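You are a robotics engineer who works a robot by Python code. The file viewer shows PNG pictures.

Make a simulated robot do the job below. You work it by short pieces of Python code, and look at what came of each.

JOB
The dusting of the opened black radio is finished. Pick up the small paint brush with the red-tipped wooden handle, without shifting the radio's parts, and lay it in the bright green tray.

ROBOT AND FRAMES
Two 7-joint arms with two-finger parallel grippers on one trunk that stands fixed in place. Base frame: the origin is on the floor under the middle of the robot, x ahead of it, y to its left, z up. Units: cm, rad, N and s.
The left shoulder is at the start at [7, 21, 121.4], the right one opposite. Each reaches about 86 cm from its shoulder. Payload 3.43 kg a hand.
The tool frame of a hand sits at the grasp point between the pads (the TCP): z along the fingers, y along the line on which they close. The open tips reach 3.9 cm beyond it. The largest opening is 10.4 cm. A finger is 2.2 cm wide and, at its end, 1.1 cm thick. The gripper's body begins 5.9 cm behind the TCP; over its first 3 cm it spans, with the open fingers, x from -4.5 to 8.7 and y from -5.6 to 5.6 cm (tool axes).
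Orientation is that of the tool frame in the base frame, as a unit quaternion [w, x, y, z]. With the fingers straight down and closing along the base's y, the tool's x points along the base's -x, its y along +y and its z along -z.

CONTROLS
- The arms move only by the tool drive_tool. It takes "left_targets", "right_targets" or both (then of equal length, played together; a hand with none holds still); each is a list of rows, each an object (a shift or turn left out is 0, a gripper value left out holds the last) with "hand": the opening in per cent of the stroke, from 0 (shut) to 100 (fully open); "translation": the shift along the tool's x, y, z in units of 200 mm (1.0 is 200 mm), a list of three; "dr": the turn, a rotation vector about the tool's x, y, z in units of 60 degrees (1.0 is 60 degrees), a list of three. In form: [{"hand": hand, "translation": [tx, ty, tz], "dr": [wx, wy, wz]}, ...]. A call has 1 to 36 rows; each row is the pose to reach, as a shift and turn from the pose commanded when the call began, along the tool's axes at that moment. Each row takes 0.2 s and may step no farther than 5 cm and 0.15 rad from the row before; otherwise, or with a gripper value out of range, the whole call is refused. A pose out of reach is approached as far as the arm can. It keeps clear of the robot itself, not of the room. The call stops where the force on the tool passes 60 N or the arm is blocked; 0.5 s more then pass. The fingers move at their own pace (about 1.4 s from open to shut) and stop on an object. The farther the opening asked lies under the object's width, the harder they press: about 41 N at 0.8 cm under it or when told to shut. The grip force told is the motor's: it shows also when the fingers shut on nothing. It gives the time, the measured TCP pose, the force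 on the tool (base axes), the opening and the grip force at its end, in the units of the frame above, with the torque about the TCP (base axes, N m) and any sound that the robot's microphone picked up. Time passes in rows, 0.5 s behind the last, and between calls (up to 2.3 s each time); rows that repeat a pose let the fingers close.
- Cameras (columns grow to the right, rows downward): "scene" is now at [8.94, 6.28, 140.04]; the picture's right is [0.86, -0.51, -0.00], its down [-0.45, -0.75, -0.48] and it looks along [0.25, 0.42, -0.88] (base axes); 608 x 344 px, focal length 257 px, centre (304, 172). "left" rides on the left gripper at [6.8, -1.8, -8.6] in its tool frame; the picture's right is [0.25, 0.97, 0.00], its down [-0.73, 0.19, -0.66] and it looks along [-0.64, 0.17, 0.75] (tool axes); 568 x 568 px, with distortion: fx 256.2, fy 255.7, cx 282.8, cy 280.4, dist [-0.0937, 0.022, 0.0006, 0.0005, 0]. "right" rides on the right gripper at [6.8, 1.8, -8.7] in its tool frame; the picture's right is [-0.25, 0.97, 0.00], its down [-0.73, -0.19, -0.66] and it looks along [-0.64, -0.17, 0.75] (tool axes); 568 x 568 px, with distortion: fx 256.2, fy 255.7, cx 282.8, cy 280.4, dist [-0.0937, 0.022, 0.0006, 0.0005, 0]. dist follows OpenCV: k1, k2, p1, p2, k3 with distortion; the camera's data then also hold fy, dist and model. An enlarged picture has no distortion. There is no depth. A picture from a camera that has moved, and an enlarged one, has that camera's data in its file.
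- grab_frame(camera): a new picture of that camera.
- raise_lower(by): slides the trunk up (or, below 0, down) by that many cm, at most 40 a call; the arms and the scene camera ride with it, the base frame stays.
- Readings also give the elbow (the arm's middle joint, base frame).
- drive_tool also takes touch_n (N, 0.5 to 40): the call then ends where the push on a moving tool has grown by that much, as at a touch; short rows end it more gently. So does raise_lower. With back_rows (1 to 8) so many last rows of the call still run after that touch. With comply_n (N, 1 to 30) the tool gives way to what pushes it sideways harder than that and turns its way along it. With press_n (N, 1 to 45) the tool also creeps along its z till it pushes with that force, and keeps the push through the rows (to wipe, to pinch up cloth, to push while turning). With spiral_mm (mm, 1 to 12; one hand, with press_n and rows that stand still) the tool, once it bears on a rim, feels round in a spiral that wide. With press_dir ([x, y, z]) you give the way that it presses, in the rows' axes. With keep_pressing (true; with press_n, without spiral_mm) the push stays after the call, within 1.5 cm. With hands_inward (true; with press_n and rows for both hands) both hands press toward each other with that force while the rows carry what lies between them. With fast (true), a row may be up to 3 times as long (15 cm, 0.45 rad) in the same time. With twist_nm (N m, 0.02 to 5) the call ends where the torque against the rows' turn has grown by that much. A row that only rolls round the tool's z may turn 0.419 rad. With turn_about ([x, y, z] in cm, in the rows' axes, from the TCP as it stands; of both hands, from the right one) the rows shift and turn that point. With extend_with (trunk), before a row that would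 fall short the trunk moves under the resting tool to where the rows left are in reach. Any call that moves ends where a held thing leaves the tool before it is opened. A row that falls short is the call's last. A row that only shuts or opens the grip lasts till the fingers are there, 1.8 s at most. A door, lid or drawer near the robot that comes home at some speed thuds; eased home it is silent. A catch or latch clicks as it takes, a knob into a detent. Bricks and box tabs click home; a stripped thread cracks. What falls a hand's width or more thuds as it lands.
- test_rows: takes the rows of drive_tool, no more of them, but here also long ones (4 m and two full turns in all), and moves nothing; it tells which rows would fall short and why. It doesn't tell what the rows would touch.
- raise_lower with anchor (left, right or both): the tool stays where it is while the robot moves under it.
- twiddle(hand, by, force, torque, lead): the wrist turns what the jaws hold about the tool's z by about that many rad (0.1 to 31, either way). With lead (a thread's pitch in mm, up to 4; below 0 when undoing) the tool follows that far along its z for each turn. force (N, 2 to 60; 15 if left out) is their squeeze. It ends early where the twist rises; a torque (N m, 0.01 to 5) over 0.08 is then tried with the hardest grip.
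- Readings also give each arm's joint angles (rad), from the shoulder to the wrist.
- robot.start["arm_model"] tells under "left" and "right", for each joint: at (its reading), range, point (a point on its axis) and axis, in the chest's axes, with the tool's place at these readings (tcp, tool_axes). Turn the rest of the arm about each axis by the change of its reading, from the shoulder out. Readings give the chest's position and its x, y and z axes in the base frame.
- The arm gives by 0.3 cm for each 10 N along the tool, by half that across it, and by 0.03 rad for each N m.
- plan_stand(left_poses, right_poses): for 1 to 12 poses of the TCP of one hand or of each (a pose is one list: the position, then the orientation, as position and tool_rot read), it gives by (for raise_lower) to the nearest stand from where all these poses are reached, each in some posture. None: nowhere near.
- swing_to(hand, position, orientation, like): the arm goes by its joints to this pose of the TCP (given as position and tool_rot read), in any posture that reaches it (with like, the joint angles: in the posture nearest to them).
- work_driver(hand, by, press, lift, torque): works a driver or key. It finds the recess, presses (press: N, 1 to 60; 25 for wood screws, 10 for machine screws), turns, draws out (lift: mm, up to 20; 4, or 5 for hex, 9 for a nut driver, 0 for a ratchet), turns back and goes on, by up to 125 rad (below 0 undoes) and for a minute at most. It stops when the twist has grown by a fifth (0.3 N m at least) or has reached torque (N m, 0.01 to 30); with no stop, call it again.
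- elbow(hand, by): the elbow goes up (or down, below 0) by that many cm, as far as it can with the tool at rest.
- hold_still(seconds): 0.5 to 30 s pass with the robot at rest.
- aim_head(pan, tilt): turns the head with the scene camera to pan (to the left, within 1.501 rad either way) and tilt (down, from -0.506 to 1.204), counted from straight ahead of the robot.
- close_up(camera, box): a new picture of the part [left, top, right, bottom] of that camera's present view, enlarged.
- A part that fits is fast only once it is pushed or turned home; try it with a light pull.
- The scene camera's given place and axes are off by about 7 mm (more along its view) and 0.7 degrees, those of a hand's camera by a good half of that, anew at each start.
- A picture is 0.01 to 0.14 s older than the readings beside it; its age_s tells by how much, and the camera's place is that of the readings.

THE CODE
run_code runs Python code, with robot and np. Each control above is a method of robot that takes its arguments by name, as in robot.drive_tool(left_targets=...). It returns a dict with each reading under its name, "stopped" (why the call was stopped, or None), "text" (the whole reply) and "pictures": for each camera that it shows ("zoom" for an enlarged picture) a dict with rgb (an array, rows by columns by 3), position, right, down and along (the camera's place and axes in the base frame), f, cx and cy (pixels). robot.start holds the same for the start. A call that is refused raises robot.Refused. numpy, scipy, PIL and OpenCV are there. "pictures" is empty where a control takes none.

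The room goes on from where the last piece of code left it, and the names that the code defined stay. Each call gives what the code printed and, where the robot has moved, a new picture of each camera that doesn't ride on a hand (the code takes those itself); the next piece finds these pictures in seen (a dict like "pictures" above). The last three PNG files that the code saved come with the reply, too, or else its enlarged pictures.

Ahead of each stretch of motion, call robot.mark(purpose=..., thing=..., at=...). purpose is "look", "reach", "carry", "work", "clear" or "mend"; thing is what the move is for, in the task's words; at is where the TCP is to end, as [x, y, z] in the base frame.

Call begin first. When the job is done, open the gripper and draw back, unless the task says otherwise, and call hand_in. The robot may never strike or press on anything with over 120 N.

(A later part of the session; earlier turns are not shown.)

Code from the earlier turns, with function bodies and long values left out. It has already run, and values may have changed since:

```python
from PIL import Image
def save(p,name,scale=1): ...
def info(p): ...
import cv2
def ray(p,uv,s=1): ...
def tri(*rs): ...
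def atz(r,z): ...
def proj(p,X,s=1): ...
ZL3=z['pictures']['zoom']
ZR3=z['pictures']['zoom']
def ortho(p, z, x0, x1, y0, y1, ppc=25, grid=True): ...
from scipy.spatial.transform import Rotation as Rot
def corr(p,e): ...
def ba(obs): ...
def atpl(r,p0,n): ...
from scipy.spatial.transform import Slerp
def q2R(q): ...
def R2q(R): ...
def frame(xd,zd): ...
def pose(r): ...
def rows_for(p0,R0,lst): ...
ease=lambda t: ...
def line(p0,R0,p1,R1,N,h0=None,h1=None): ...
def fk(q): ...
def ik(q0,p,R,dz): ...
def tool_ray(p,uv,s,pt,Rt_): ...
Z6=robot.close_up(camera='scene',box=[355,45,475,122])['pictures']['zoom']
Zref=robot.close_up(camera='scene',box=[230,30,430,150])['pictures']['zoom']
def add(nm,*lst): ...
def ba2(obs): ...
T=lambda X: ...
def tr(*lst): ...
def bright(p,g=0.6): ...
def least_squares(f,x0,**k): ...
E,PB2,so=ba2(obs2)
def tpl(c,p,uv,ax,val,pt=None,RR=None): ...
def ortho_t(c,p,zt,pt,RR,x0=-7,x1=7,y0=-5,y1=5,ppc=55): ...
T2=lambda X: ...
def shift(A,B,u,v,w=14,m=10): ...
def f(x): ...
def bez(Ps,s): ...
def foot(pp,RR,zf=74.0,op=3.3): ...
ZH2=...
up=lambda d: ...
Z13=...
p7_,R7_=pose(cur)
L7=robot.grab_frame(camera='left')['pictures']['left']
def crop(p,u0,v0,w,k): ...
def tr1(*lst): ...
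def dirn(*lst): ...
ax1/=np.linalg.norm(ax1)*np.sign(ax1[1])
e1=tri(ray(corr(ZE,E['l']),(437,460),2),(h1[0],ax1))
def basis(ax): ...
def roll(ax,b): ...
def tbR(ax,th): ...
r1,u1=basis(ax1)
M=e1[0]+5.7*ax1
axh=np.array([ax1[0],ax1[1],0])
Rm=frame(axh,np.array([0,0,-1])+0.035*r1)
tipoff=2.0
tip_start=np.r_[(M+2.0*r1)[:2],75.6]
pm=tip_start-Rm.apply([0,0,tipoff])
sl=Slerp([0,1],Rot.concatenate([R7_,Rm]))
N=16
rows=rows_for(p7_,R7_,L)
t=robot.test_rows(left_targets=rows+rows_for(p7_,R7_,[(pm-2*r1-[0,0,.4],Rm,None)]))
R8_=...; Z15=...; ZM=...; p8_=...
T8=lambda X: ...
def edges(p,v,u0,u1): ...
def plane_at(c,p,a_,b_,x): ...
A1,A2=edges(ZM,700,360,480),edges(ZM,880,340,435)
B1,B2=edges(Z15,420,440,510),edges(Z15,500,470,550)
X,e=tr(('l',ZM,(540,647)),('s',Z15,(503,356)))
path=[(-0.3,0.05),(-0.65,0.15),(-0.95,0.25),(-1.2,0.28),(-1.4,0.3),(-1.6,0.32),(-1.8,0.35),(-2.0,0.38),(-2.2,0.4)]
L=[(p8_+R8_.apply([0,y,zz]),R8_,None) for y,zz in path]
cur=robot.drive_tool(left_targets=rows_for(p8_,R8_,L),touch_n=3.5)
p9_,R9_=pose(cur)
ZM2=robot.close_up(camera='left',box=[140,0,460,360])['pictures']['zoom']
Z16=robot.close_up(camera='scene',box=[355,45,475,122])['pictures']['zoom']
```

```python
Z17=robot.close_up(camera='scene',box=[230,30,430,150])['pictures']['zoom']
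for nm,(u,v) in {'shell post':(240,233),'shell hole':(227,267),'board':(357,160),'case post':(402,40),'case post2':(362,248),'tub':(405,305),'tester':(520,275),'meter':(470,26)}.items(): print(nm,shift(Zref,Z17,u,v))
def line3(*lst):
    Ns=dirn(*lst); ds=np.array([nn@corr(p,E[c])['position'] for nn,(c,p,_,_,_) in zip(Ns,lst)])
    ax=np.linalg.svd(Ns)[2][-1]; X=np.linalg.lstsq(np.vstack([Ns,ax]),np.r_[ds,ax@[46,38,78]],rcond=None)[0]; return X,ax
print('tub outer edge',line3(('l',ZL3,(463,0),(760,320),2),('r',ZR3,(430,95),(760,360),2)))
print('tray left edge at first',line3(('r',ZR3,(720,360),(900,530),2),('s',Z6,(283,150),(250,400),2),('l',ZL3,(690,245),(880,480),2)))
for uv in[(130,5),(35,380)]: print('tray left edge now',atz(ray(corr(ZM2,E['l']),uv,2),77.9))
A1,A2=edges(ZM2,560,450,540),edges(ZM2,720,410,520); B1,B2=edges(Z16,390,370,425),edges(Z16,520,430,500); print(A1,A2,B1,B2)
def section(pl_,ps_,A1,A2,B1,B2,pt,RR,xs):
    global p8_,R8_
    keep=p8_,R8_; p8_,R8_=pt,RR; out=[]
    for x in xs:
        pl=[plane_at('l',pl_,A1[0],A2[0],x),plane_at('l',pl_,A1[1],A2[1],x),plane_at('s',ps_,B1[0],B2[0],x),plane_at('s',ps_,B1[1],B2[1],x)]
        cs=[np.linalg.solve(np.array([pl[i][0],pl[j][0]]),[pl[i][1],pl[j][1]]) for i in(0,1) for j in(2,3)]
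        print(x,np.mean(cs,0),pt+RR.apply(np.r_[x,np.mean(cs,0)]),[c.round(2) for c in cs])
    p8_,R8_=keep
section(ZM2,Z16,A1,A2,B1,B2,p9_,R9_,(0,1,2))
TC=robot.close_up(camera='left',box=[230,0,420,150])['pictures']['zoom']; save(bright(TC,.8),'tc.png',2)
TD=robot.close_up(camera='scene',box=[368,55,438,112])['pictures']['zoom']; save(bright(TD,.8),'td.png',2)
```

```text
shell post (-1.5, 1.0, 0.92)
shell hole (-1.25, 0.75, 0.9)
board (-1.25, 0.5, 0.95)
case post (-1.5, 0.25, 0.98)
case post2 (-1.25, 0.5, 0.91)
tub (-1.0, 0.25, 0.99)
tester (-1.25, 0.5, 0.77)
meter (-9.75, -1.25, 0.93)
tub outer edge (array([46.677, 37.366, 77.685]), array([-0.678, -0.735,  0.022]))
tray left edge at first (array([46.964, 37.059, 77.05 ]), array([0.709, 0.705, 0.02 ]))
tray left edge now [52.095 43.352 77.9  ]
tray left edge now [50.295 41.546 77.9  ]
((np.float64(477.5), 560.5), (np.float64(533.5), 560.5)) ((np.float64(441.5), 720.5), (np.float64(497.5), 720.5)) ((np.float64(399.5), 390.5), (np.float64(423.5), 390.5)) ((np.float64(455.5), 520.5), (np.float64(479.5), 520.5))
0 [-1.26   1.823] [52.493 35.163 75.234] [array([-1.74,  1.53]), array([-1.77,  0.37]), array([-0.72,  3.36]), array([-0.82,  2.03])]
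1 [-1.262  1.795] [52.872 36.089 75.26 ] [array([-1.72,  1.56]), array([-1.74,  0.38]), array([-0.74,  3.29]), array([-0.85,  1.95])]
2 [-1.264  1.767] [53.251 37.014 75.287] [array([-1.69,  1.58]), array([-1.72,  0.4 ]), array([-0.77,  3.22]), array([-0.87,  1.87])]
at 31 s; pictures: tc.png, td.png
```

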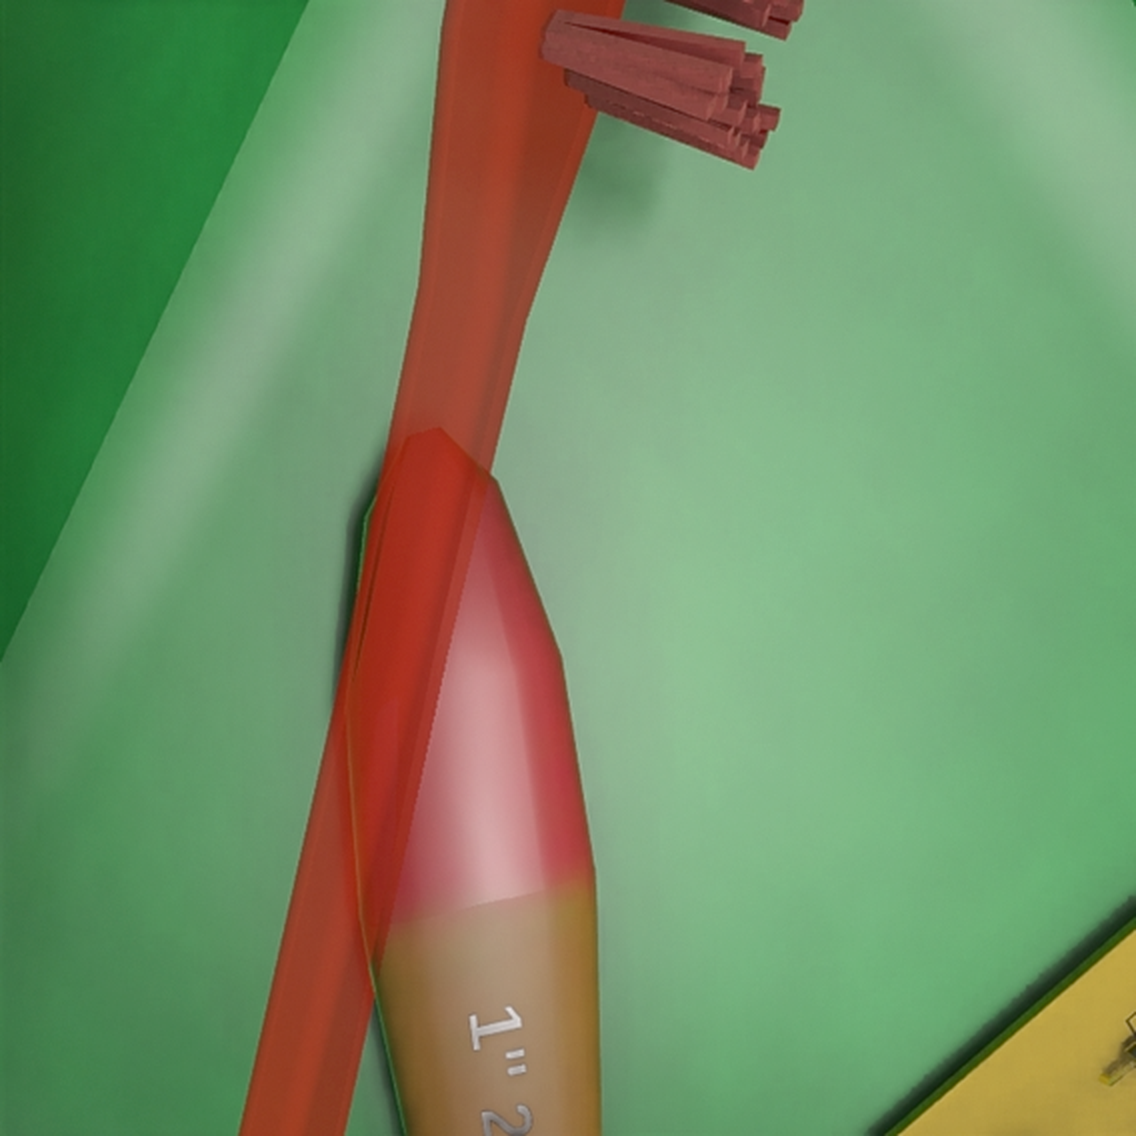

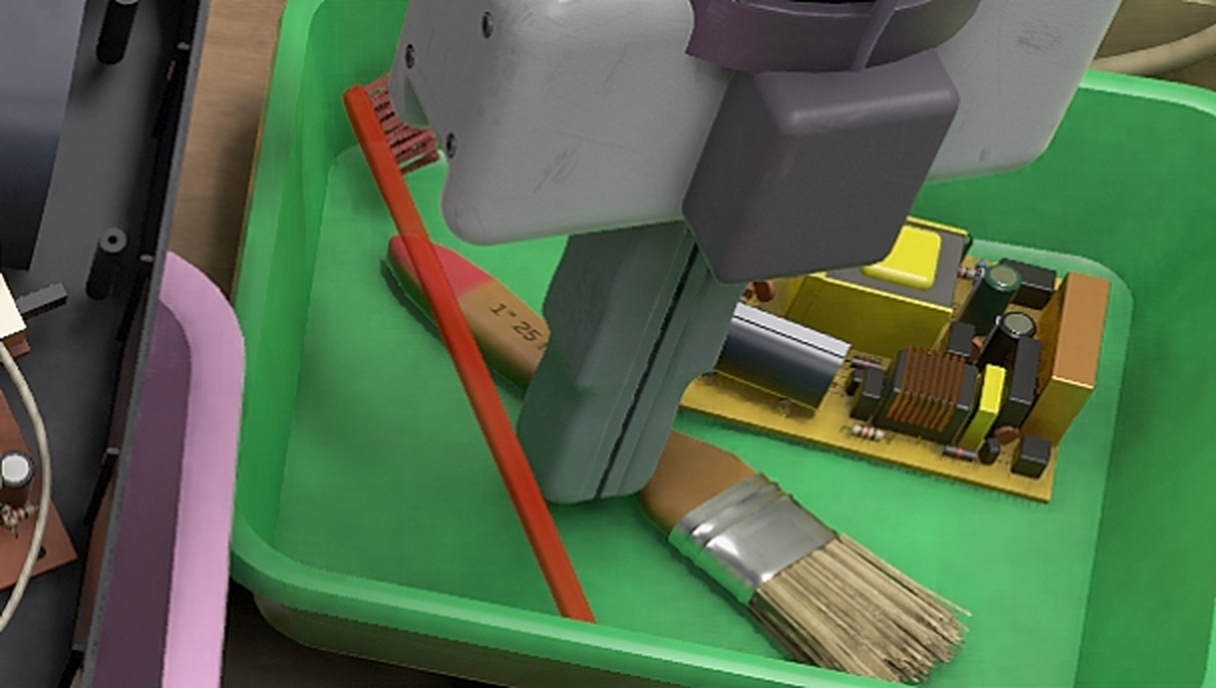

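```python
path=[(0.2,-0.1),(0.35,-0.6),(0.25,-1.2),(-0.2,-1.55),(-0.8,-1.55),(-1.1,-1.3),(-1.15,-1.1),(-1.15,-0.97),(-1.15,-0.86),(-1.15,-0.76),(-1.15,-0.66),(-1.15,-0.56),(-1.15,-0.46)]
L=[(p9_+R9_.apply([0,y,zz]),R9_,None) for y,zz in path]
robot.mark(purpose='mend',thing='toothbrush in the green tray',at=L[-3][0].round(1).tolist())
cur=robot.drive_tool(left_targets=rows_for(p9_,R9_,L),touch_n=2); print({k:cur[k] for k in('stopped','left_position','left_tool_rot','left_ft_force','left_opening')})
pa,Ra=pose(cur); print(R9_.inv().apply(pa-p9_))
ZM3=robot.close_up(camera='left',box=[140,0,460,360])['pictures']['zoom']; save(bright(ZM3,.8),'zm3.png',2)
TD2=robot.close_up(camera='scene',box=[368,55,438,112])['pictures']['zoom']; save(bright(TD2,.8),'td2.png',2)
```

```text
{'stopped': "stopped in row 13 (left hand): the force on the tool changed by as much as was asked; the commanded pose now lies on the row's line, as far along as the tool got", 'left_position': [52.45, 35.21, 77.83], 'left_tool_rot': [0.015, 0.831, 0.556, 0.009], 'left_ft_force': [0.1, -0.6, 1.0], 'left_opening': 0.0}
[ 0.022 -1.228 -0.773]
at 35 s; pictures: scene, zm3.png, td2.png
```

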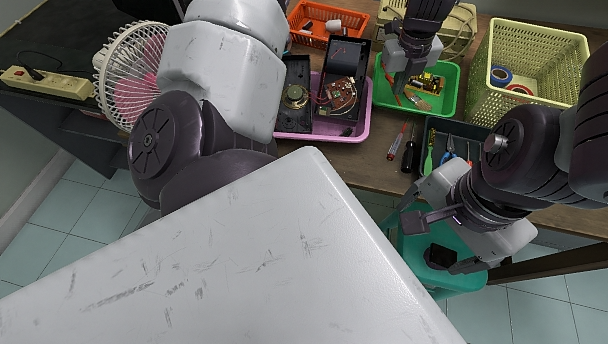

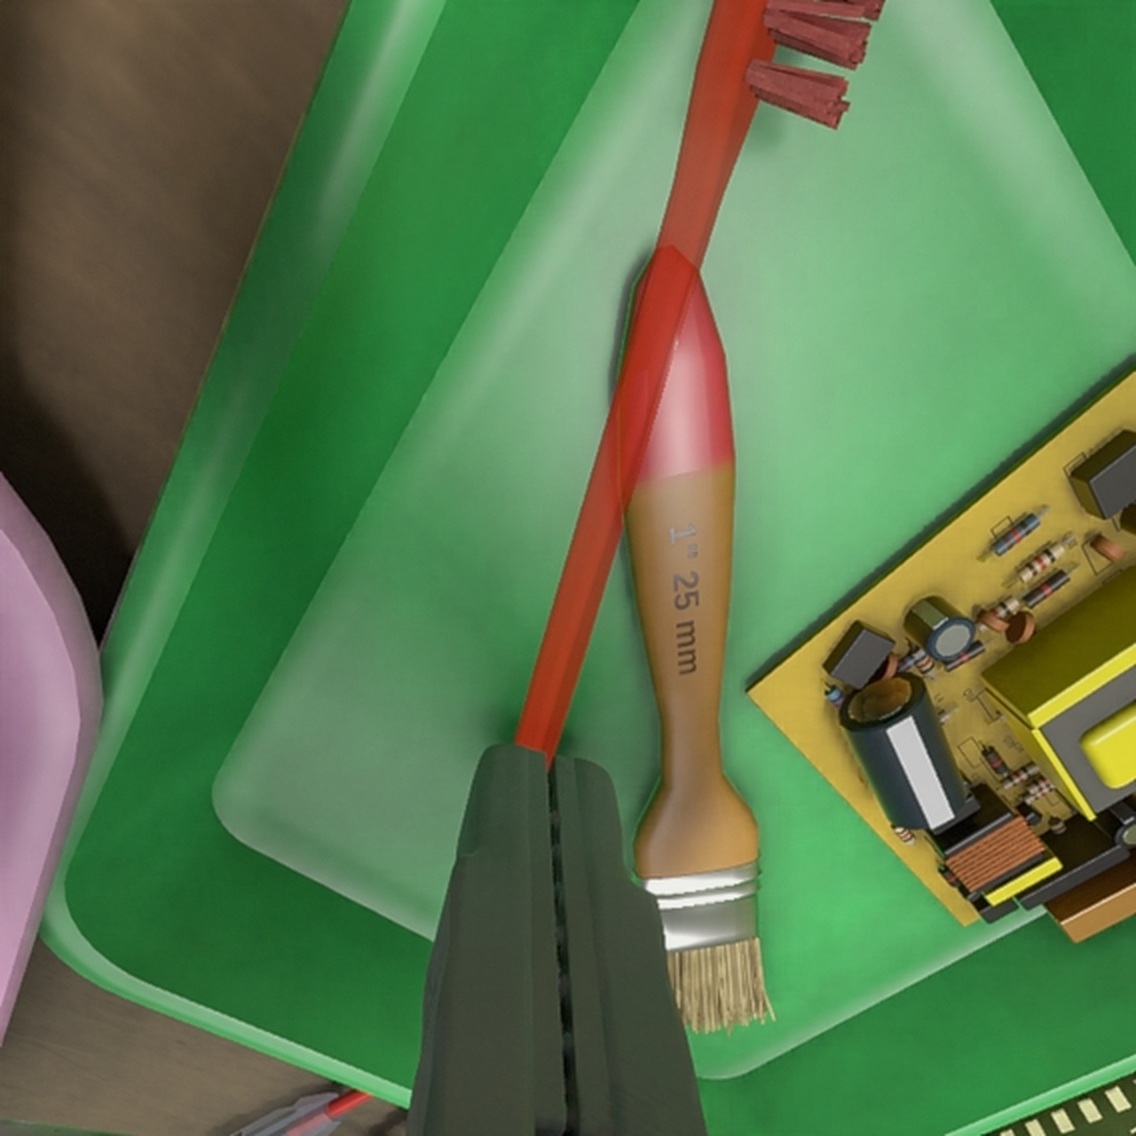

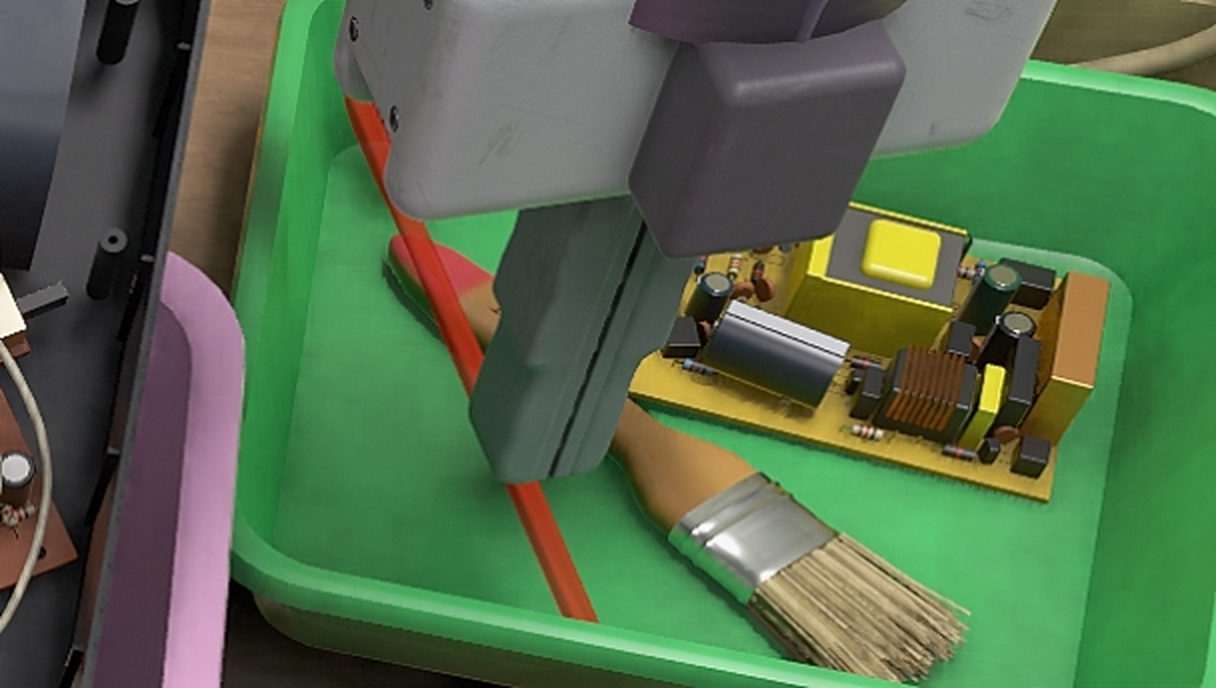

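```python
N=12; L=[(pa+Ra.apply([0,-0.8*i/N,0.15*(i/N)**2]),Ra,None) for i in range(1,N+1)]
robot.mark(purpose='mend',thing='toothbrush in the green tray',at=L[-1][0].round(1).tolist())
cur=robot.drive_tool(left_targets=rows_for(pa,Ra,L),press_n=2.5); print(cur['text'][-400:]); print({k:cur[k] for k in('stopped','left_position','left_tool_rot','left_ft_force','left_opening')})
pb,Rb=pose(cur); print(Ra.inv().apply(pb-pa))
ZM4=robot.close_up(camera='left',box=[140,0,460,360])['pictures']['zoom']; save(bright(ZM4,.8),'zm4.png',2)
TD3=robot.close_up(camera='scene',box=[368,55,438,112])['pictures']['zoom']; save(bright(TD3,.8),'td3.png',2)
```

```text
pening: 10.38
right_grasp_force: 0.0
right_joint angles: [2.082, -0.054, -1.648, 2.21, -1.171, 0.342, -2.402]
right_elbow: [38.08, -16.17, 119.62]
left joints allow a turn about the tool's z of: [3.491, -2.618]
trunk travel left (down, up): [-52.0, 42.0]
chest position: [0.42, 0.15, 102.45]
chest axes: [[1.0, 0.0, -0.0036], [0.0, 1.0, -0.0015], [0.0036, 0.0015, 1.0]]
head pan, tilt: [1.033, 1.063]
{'stopped': None, 'left_position': [51.85, 35.48, 77.81], 'left_tool_rot': [0.014, 0.831, 0.556, 0.01], 'left_ft_force': [1.5, -0.7, 2.6], 'left_opening': 0.0}
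[ 0.021 -0.658 -0.003]
at 37 s; pictures: scene, zm4.png, td3.png
```

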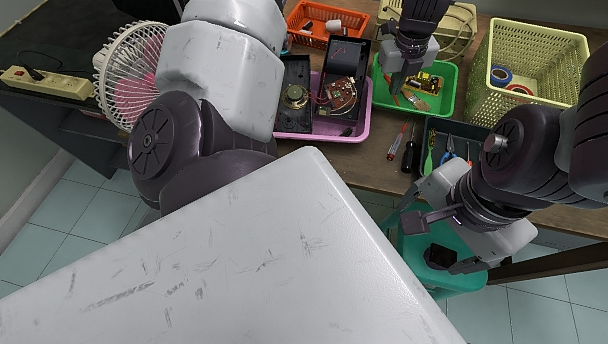

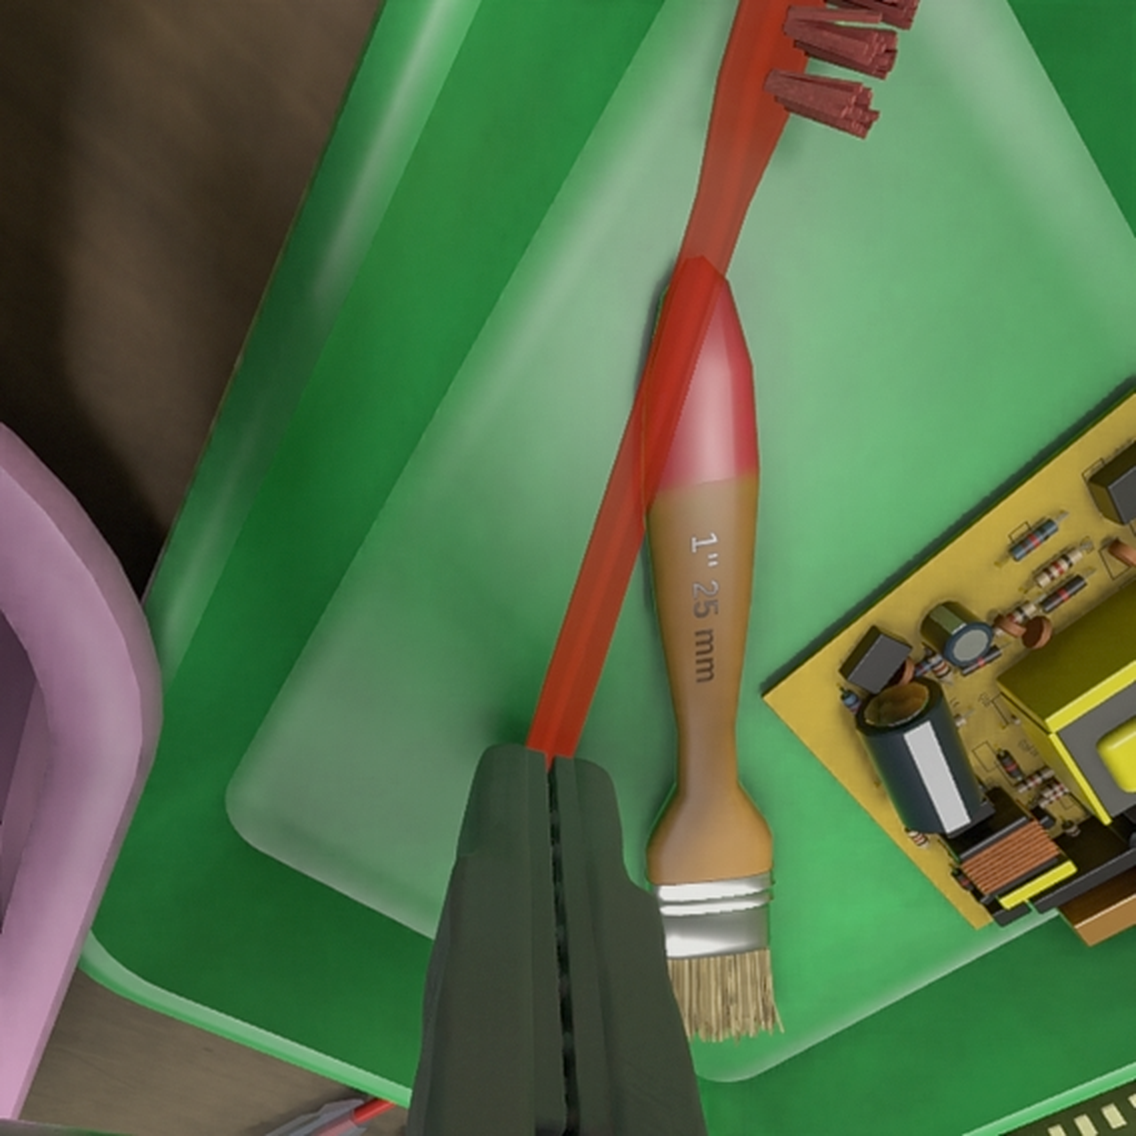

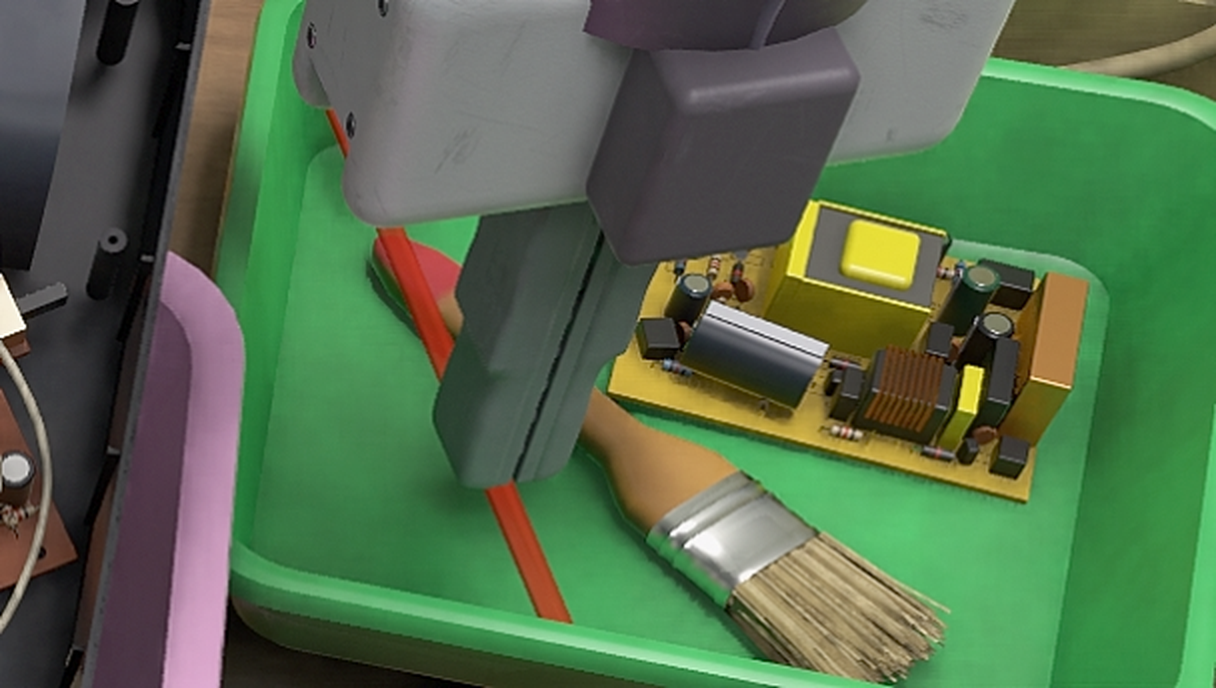

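```python
Z18=robot.close_up(camera='scene',box=[350,45,480,125])['pictures']['zoom']
Z17=robot.close_up(camera='scene',box=[230,30,430,150])['pictures']['zoom']
for nm,(u,v) in {'shell post':(240,233),'board':(357,160),'case post':(402,40),'tub':(405,305),'tester':(520,275)}.items(): print(nm,shift(Zref,Z17,u,v))
def gmask(im):
    f=im.astype(float); m=((f[...,1]>1.25*f[...,0])&(f[...,1]>1.2*f[...,2])&(f[...,1]>70)).astype(np.uint8)
    cs,_=cv2.findContours(cv2.morphologyEx(m,cv2.MORPH_OPEN,np.ones((3,3))),cv2.RETR_EXTERNAL,cv2.CHAIN_APPROX_NONE)
    o=np.zeros_like(m); cv2.fillConvexPoly(o,cv2.convexHull(max(cs,key=cv2.contourArea)),1); return o
for zz in np.arange(76.8,78.3,0.2):
    m1=gmask(ortho(corr(L7,E['l']),zz,42,74,19,50,20,False)); m2=gmask(ortho(corr(Z13,E['s']),zz,42,74,19,50,20,False)); print(round(zz,1),(m1^m2).sum())
ims=[ortho(corr(L7,E['l']),77.6,42,74,18,50,24),ortho(corr(Z13,E['s']),77.6,42,74,18,50,24)]
Image.fromarray(np.hstack(ims)).save('o6.png')
Image.fromarray(ortho(corr(Z18,E['s']),77.6,42,74,18,50,36)).save('o7.png')
A1,A2=edges(ZM4,560,560,643),edges(ZM4,720,510,610); print(A1,A2)
B1,B2=edges(TD3,510,470,545),edges(TD3,600,510,580); print(B1,B2)
section(ZM4,TD3,A1,A2,B1,B2,pb,Rb,(-3,0))
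```

```text
shell post (-1.25, 0.75, 0.93)
board (-1.25, 0.5, 0.95)
case post (-1.25, 0.5, 0.98)
tub (-1.0, 0.25, 0.99)
tester (-2.25, 2.75, 0.74)
76.8 13291
77.0 9157
77.2 7351
77.4 8140
77.6 9003
77.8 11327
78.0 15009
78.2 18762
((np.float64(581.5), 560.5), (np.float64(637.5), 560.5)) ((np.float64(531.5), 720.5), (np.float64(585.5), 720.5))
((np.float64(491.5), 510.5), (np.float64(525.5), 510.5)) ((np.float64(531.5), 600.5), (np.float64(563.5), 600.5))
-3 [0.1   2.522] [50.879 32.638 75.29 ] [array([-0.52,  1.99]), array([-0.76,  0.43]), array([1.03, 4.74]), array([0.65, 2.93])]
0 [0.11  2.499] [52.032 35.408 75.316] [array([-0.42,  2.18]), array([-0.68,  0.47]), array([0.98, 4.66]), array([0.56, 2.68])]
at 37 s; pictures: o6.png, o7.png
```

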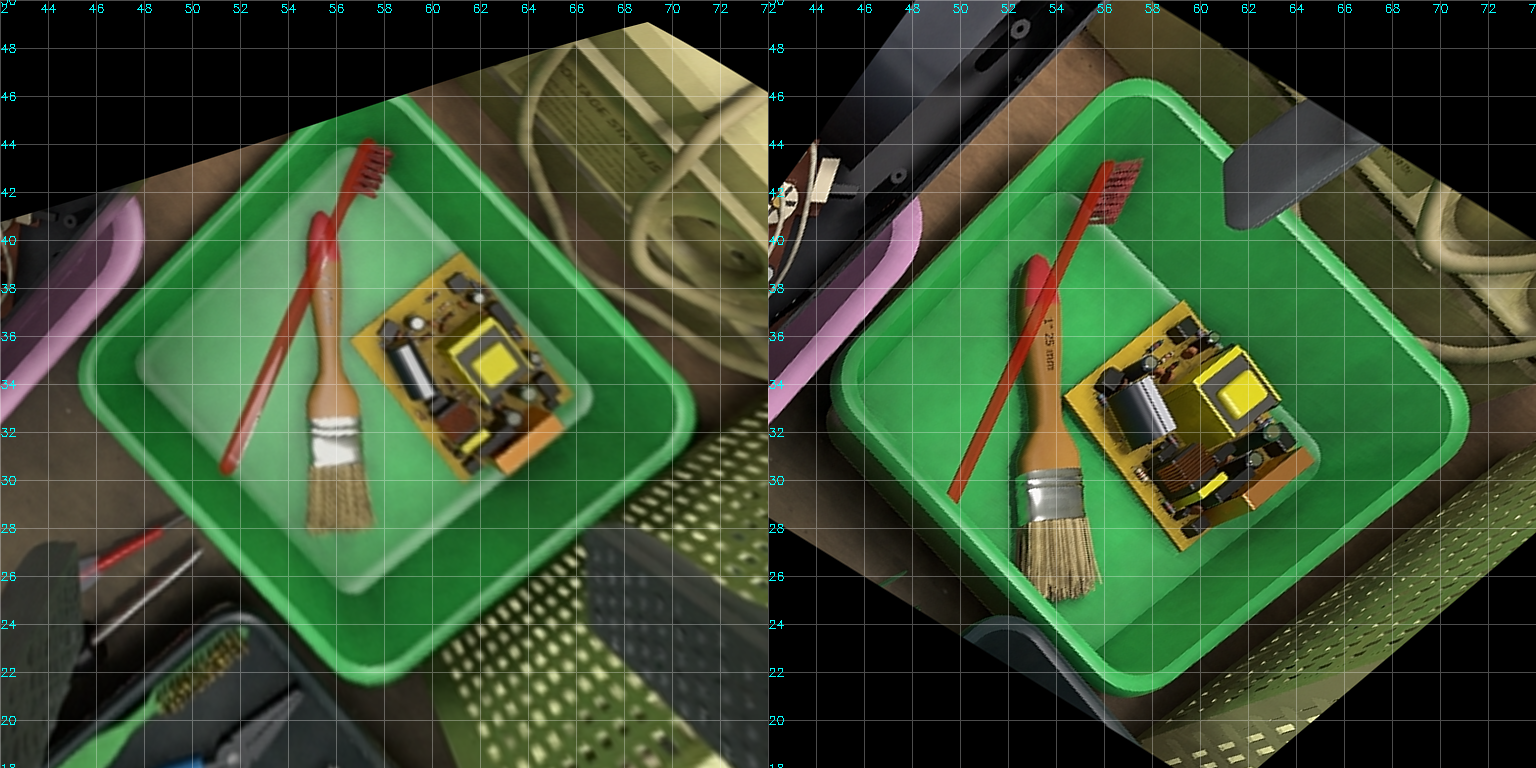

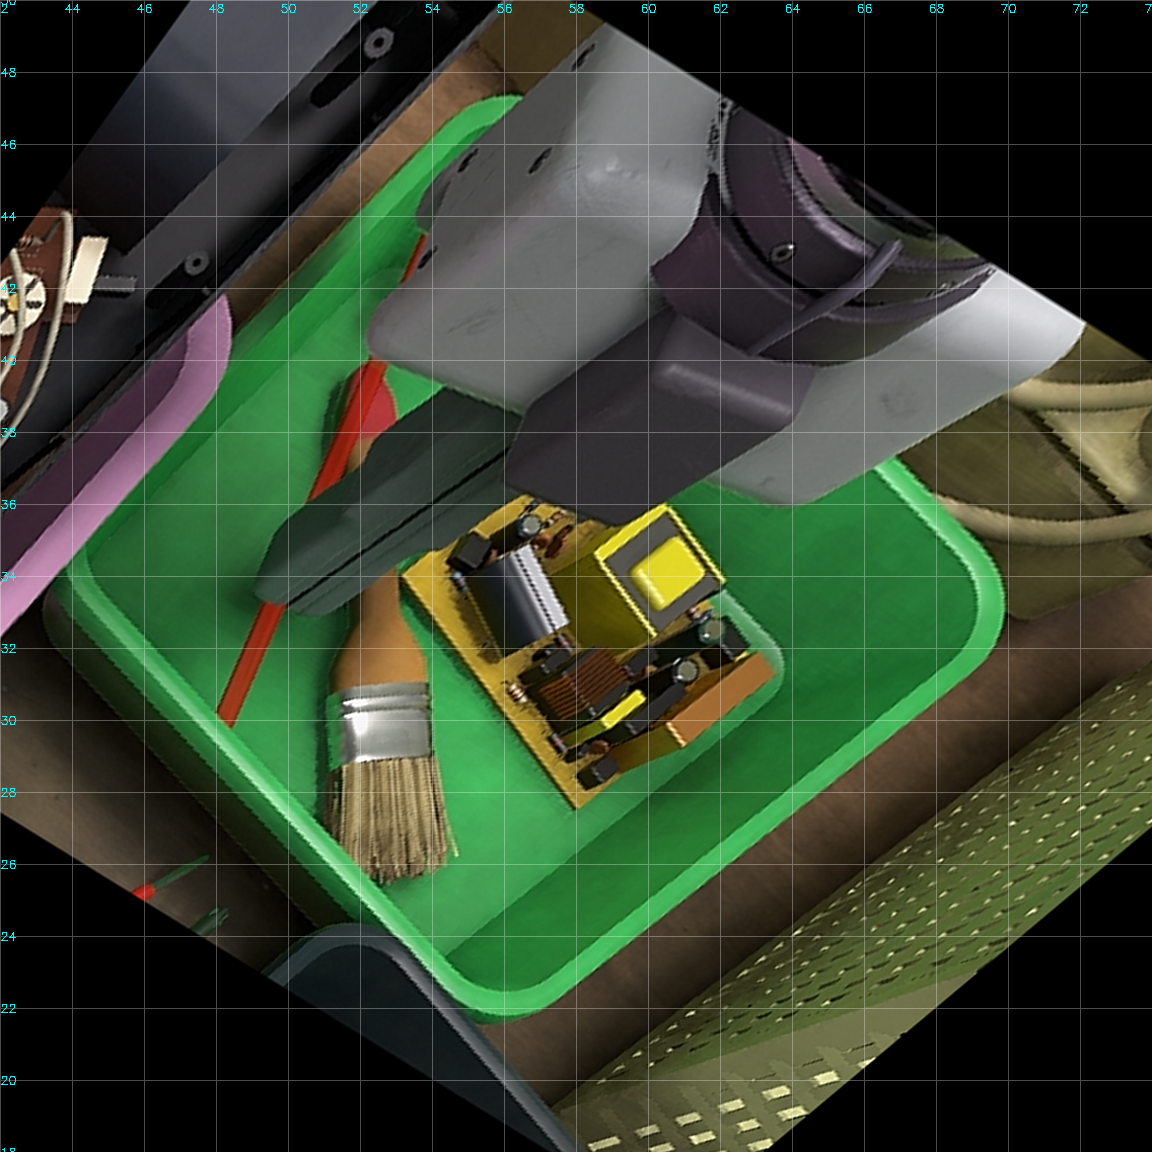

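```python
print('paint brush edge',[tpl('l',ZM4,uv,2,3.1,pb,Rb) for uv in[(668,680),(678,760),(675,795),(652,835)]])
Rlean=frame([1,0,0],[0,-1,-1])*Rot.from_rotvec([0,np.radians(-3),0]); Rup=frame([1,0,0],[0,-0.15,-1])
print(Rlean.as_matrix())
plean=np.array([54.2,26.4,78.1])-Rlean.apply([0,0,1.8]); pup=np.array([55.7,26.8,77.75])-Rup.apply([0,0,1.85])
t=robot.test_rows(left_targets=rows_for(pb,Rb,[(pb+[0,0,-.8],Rb,None),(pb+[0.5,-0.5,6],Rb,None),(plean+[0,0,3],Rlean,None),(plean,Rlean,None),(pup,Rup,None),(pup+[0,0,3],Rup,None),(pb+[1,3,4],Rb,None)])); print(t['text'])
if 'every row' in t['text']:
    path=[(0.03,-0.35,0),(0.08,-0.5,17.5),(0.08,-0.5,17.5),(0.08,-0.1,17.5),(0.08,0.35,17.5),(0.08,0.65,17.5),(0.08,0.72,13),(0.08,0.78,0),(0.08,0.78,0)]
    L=[(pb+Rb.apply([0,y,zz]),Rb,h) for y,zz,h in path]
    robot.mark(purpose='mend',thing='toothbrush in the green tray',at=L[-1][0].round(1).tolist())
    cur=robot.drive_tool(left_targets=rows_for(pb,Rb,L)); print({k:cur[k] for k in('stopped','left_position','left_tool_rot','left_ft_force','left_opening','left_grasp_force')})
    pc,Rc=pose(cur); print(Rb.inv().apply(pc-pb))
    ZM5=robot.close_up(camera='left',box=[140,0,460,360])['pictures']['zoom']; save(bright(ZM5,.8),'zm5.png',2)
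    TD4=robot.close_up(camera='scene',box=[368,55,438,112])['pictures']['zoom']; save(bright(TD4,.8),'td4.png',2)
```

```text
paint brush edge [array([2.118, 1.742, 3.1  ]), array([0.744, 2.475, 3.1  ]), array([0.036, 2.702, 3.1  ]), array([-0.931,  2.615,  3.1  ])]
[[ 0.999 -0.    -0.052]
 [-0.037 -0.707 -0.706]
 [-0.037  0.707 -0.706]]
every row is in reach
{'stopped': None, 'left_position': [51.86, 35.34, 76.79], 'left_tool_rot': [0.015, 0.831, 0.556, 0.01], 'left_ft_force': [1.8, 0.6, 1.0], 'left_opening': 0.51, 'left_grasp_force': 38.9}
[-0.127  0.028  1.021]
at 41 s; pictures: scene, zm5.png, td4.png
```

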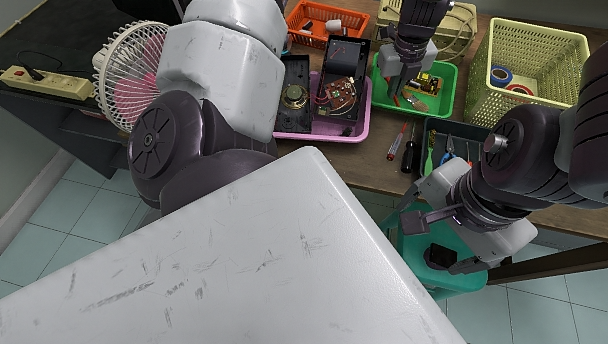

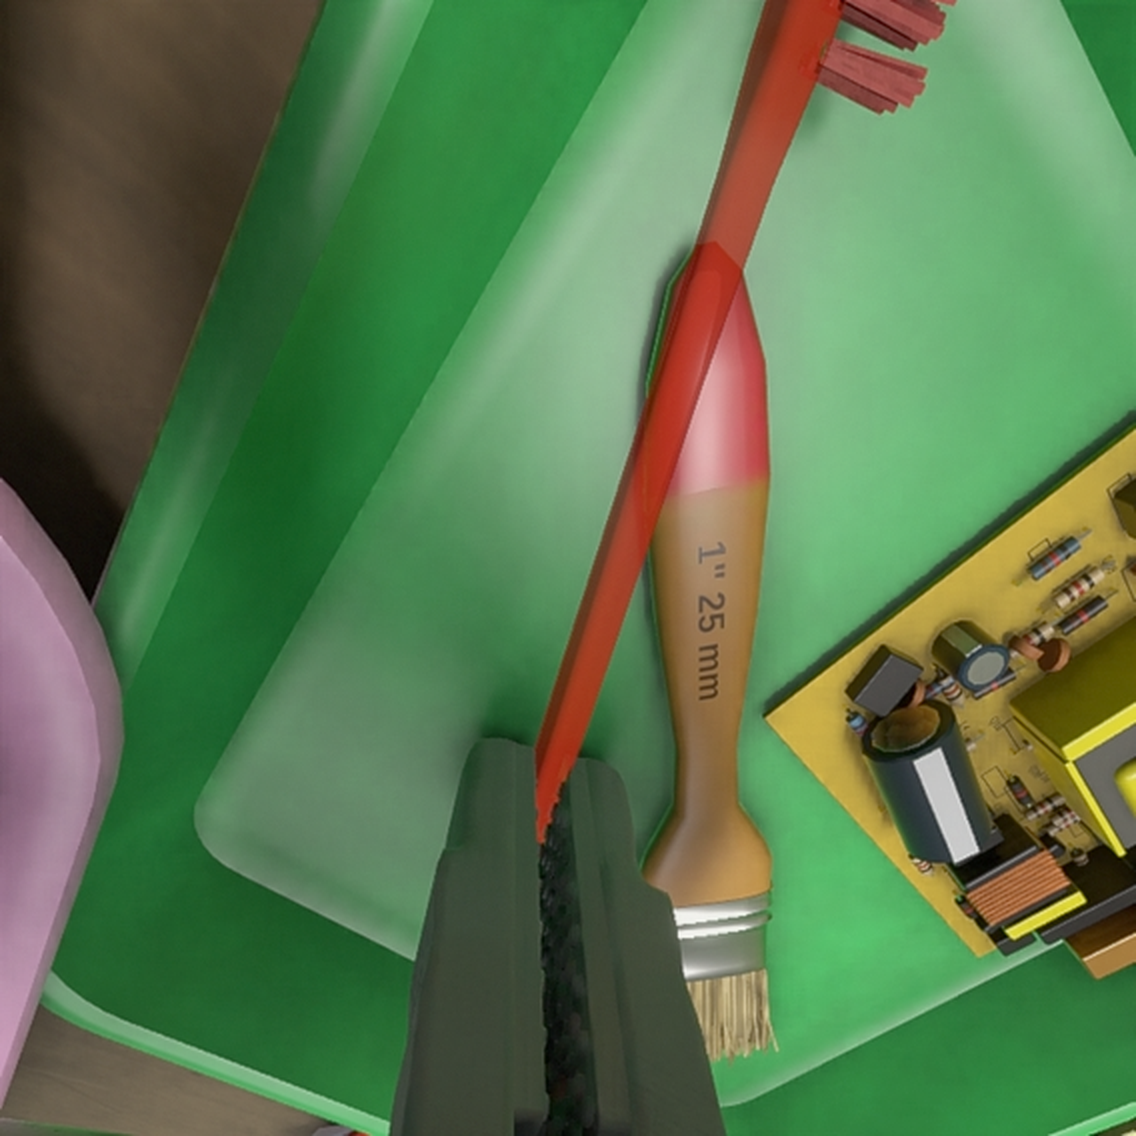

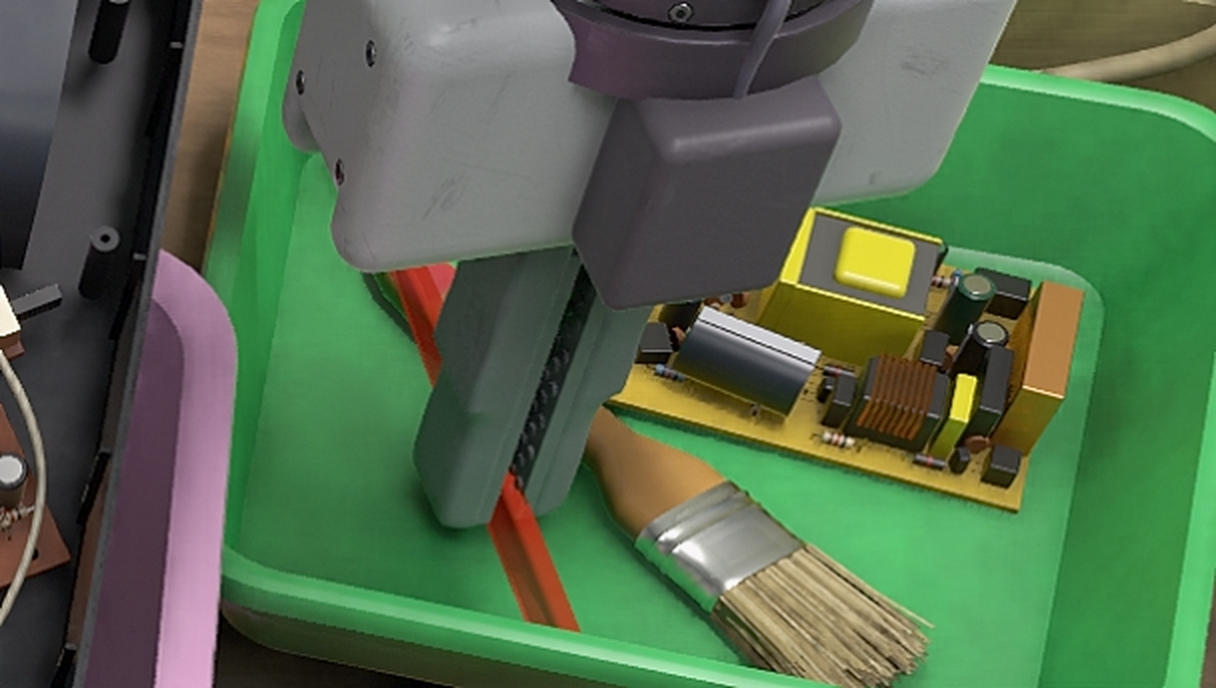

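```python
Z19=robot.close_up(camera='scene',box=[230,30,430,150])['pictures']['zoom']
refpts={'shell post':(240,233),'shell hole':(227,267),'board':(357,160),'case post':(402,40),'case post2':(362,248),'tub':(405,305),'tester':(508,298),'driver':(541,320),'dark tray':(580,255)}
for nm,(u,v) in refpts.items(): print(nm,shift(Zref,Z17,u,v),shift(Zref,Z19,u,v))
print(info(Z17),info(Z19),sep='\n')
Image.fromarray(np.vstack([Z17['rgb'],Z19['rgb']]).astype(np.uint8)).resize((1216,1376),Image.LANCZOS).save('cmp.png')
print(cur['text'])
```

```text
shell post (-1.25, 0.75, 0.93) (-3.0, 1.0, 0.92)
shell hole (-1.25, 0.5, 0.88) (-3.25, 0.75, 0.87)
board (-1.25, 0.5, 0.95) (-2.75, 0.75, 0.95)
case post (-1.25, 0.5, 0.98) (-3.25, 0.0, 0.99)
case post2 (-1.0, 0.5, 0.9) (-2.75, 0.25, 0.92)
tub (-1.0, 0.25, 0.99) (-3.0, 0.0, 0.99)
tester (-1.0, 0.0, 0.96) (-1.0, 0.25, 0.96)
driver (-1.0, 0.0, 0.97) (-1.0, 0.25, 0.97)
dark tray (-2.25, 3.5, 0.58) (-4.0, 5.75, 0.61)
{'position': array([  9.  ,   6.17, 121.11]), 'right': array([ 0.859, -0.512, -0.002]), 'down': array([-0.449, -0.751, -0.484]), 'along': array([ 0.246,  0.417, -0.875]), 'f': 736.8, 'cx': 229.5, 'cy': 407.1, 'age_s': 0.035}
{'position': array([  9.04,   6.19, 121.1 ]), 'right': array([ 0.859, -0.512, -0.002]), 'down': array([-0.449, -0.751, -0.483]), 'along': array([ 0.245,  0.416, -0.875]), 'f': 736.8, 'cx': 229.5, 'cy': 407.1, 'age_s': 0.048}
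clock: 40.5
left_position: [51.86, 35.34, 76.79]
left_tool_rot: [0.015, 0.831, 0.556, 0.01]
left_ft_force: [1.8, 0.6, 1.0]
left_ft_torque: [0.01, 0.01, 0.07]
left_opening: 0.51
left_grasp_force: 38.9
left_joint angles: [-0.995, 2.409, 0.59, 1.705, -0.92, 0.321, 0.492]
left_elbow: [31.46, 43.2, 115.29]
right_position: [30.53, 4.98, 85.26]
right_tool_rot: [0.0, 0.0, 1.0, -0.001]
right_ft_force: [-0.1, -0.4, 1.1]
right_ft_torque: [0.0, -0.03, 0.02]
right_opening: 10.38
right_grasp_force: 0.0
right_joint angles: [2.084, -0.054, -1.648, 2.21, -1.171, 0.342, -2.4]
right_elbow: [38.08, -16.17, 119.62]
left joints allow a turn about the tool's z of: [3.491, -2.618]
trunk travel left (down, up): [-52.0, 42.0]
chest position: [0.45, 0.17, 102.45]
chest axes: [[1.0, 0.0, -0.0039], [0.0, 1.0, -0.0017], [0.0039, 0.0017, 1.0]]
head pan, tilt: [1.033, 1.063]
at 41 s; pictures: cmp.png
```

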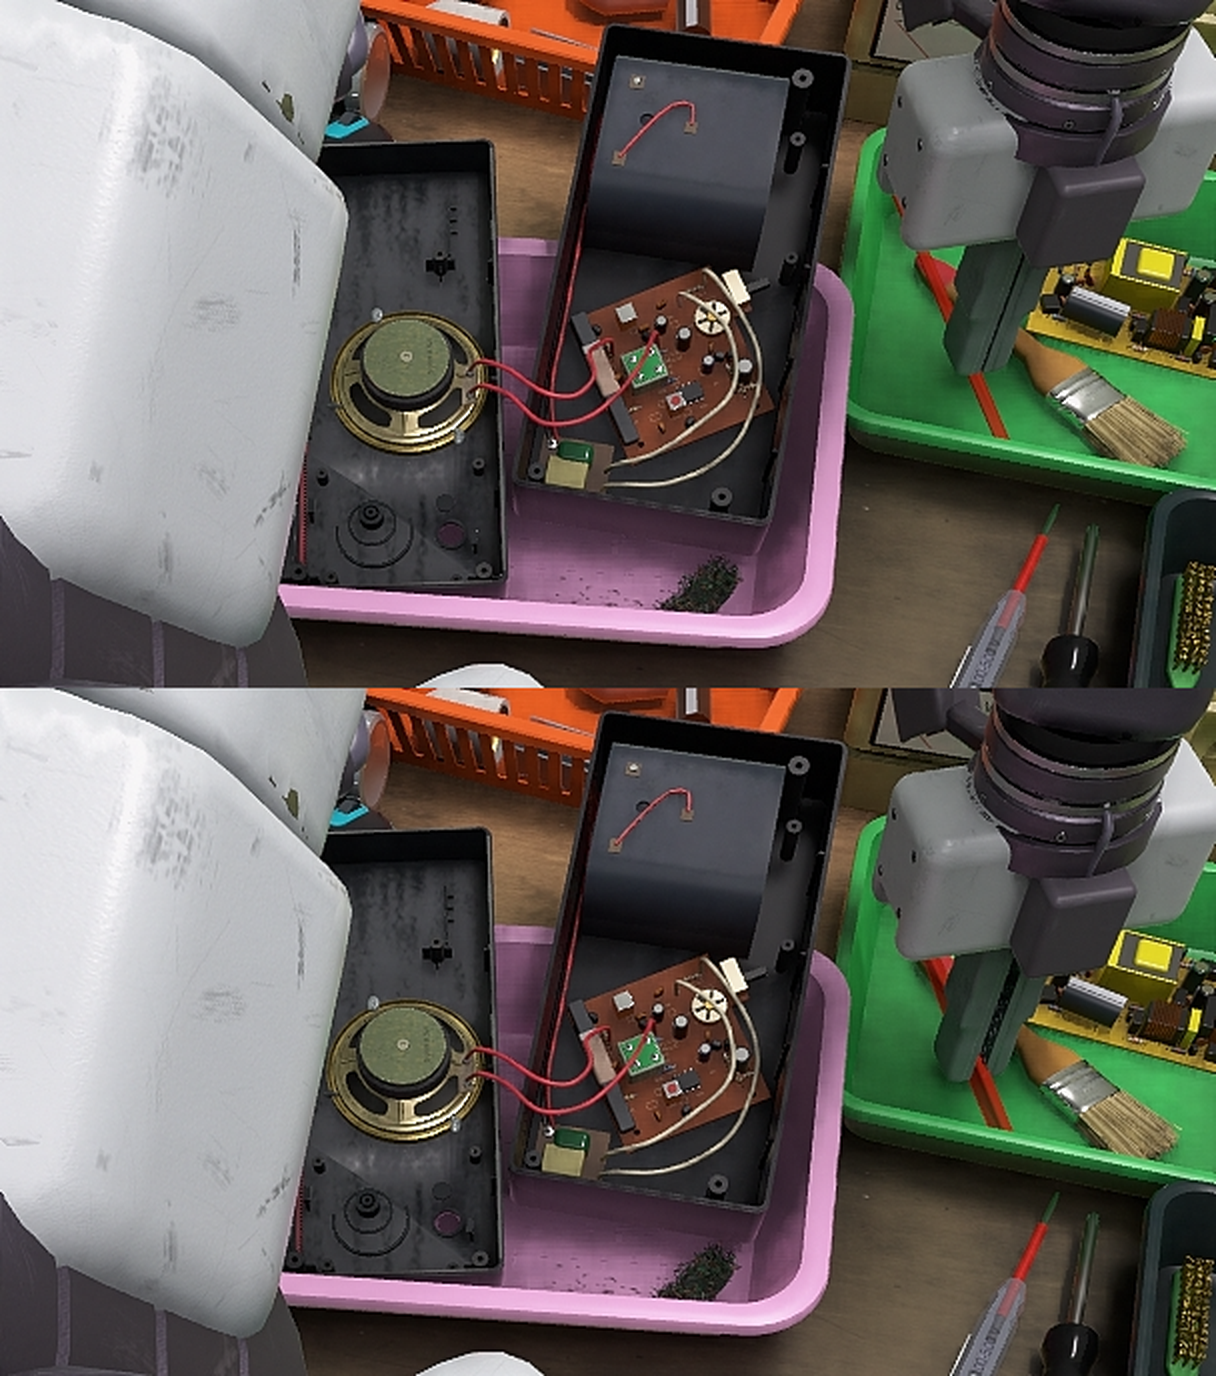

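```python
print('board corner now',atz(ray(corr(ZM5,E['l']),(765,716),2),74.45),'first',atz(ray(corr(ZH2,E['l']),(681,573),2),74.45))
dv=np.array([1.65,-0.3,0]); L=[(pc+dv*ease(i/7),Rc,None) for i in range(1,8)]
L+=[(pc+dv+[0,0,zz],Rc,None) for zz in(0.2,0.7,1.6,2.9,4.1,4.8,5.0)]
robot.mark(purpose='mend',thing='toothbrush in the green tray',at=L[-1][0].round(1).tolist())
cur=robot.drive_tool(left_targets=rows_for(pc,Rc,L)); print({k:cur[k] for k in('stopped','left_position','left_tool_rot','left_ft_force','left_opening','left_grasp_force')})
pd_,Rd=pose(cur)
ZM6=robot.close_up(camera='left',box=[100,0,500,400])['pictures']['zoom']; save(bright(ZM6,.8),'zm6.png',2)
Z20=robot.close_up(camera='scene',box=[350,40,480,120])['pictures']['zoom']; save(Z20,'z20.png',2)
Z19=robot.close_up(camera='scene',box=[230,30,430,150])['pictures']['zoom']
for nm,(u,v) in refpts.items(): print(nm,shift(Zref,Z19,u,v))
Ld=robot.grab_frame(camera='left')['pictures']['left']
Image.fromarray(np.hstack([ortho(corr(Ld,E['l']),77.5,42,74,18,50,26),ortho(corr(Z20,E['s']),77.5,42,74,18,50,26)])).save('o6.png')
```

```text
board corner now [55.997 36.031 74.45 ] first [57.814 35.638 74.45 ]
{'stopped': None, 'left_position': [53.54, 35.24, 81.71], 'left_tool_rot': [0.016, 0.831, 0.556, 0.008], 'left_ft_force': [0.3, -0.1, -1.0], 'left_opening': 0.51, 'left_grasp_force': 39.2}
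shell post (-3.0, 1.0, 0.93)
shell hole (-3.0, 0.75, 0.89)
board (-2.5, 0.75, 0.95)
case post (-3.25, 0.0, 0.99)
case post2 (-2.75, 0.25, 0.93)
tub (-3.0, 0.0, 1.0)
tester (-1.0, 0.0, 0.97)
driver (-1.0, 0.25, 0.97)
dark tray (-3.25, 2.75, 0.95)
at 44 s; pictures: scene, zm6.png, z20.png, o6.png
```

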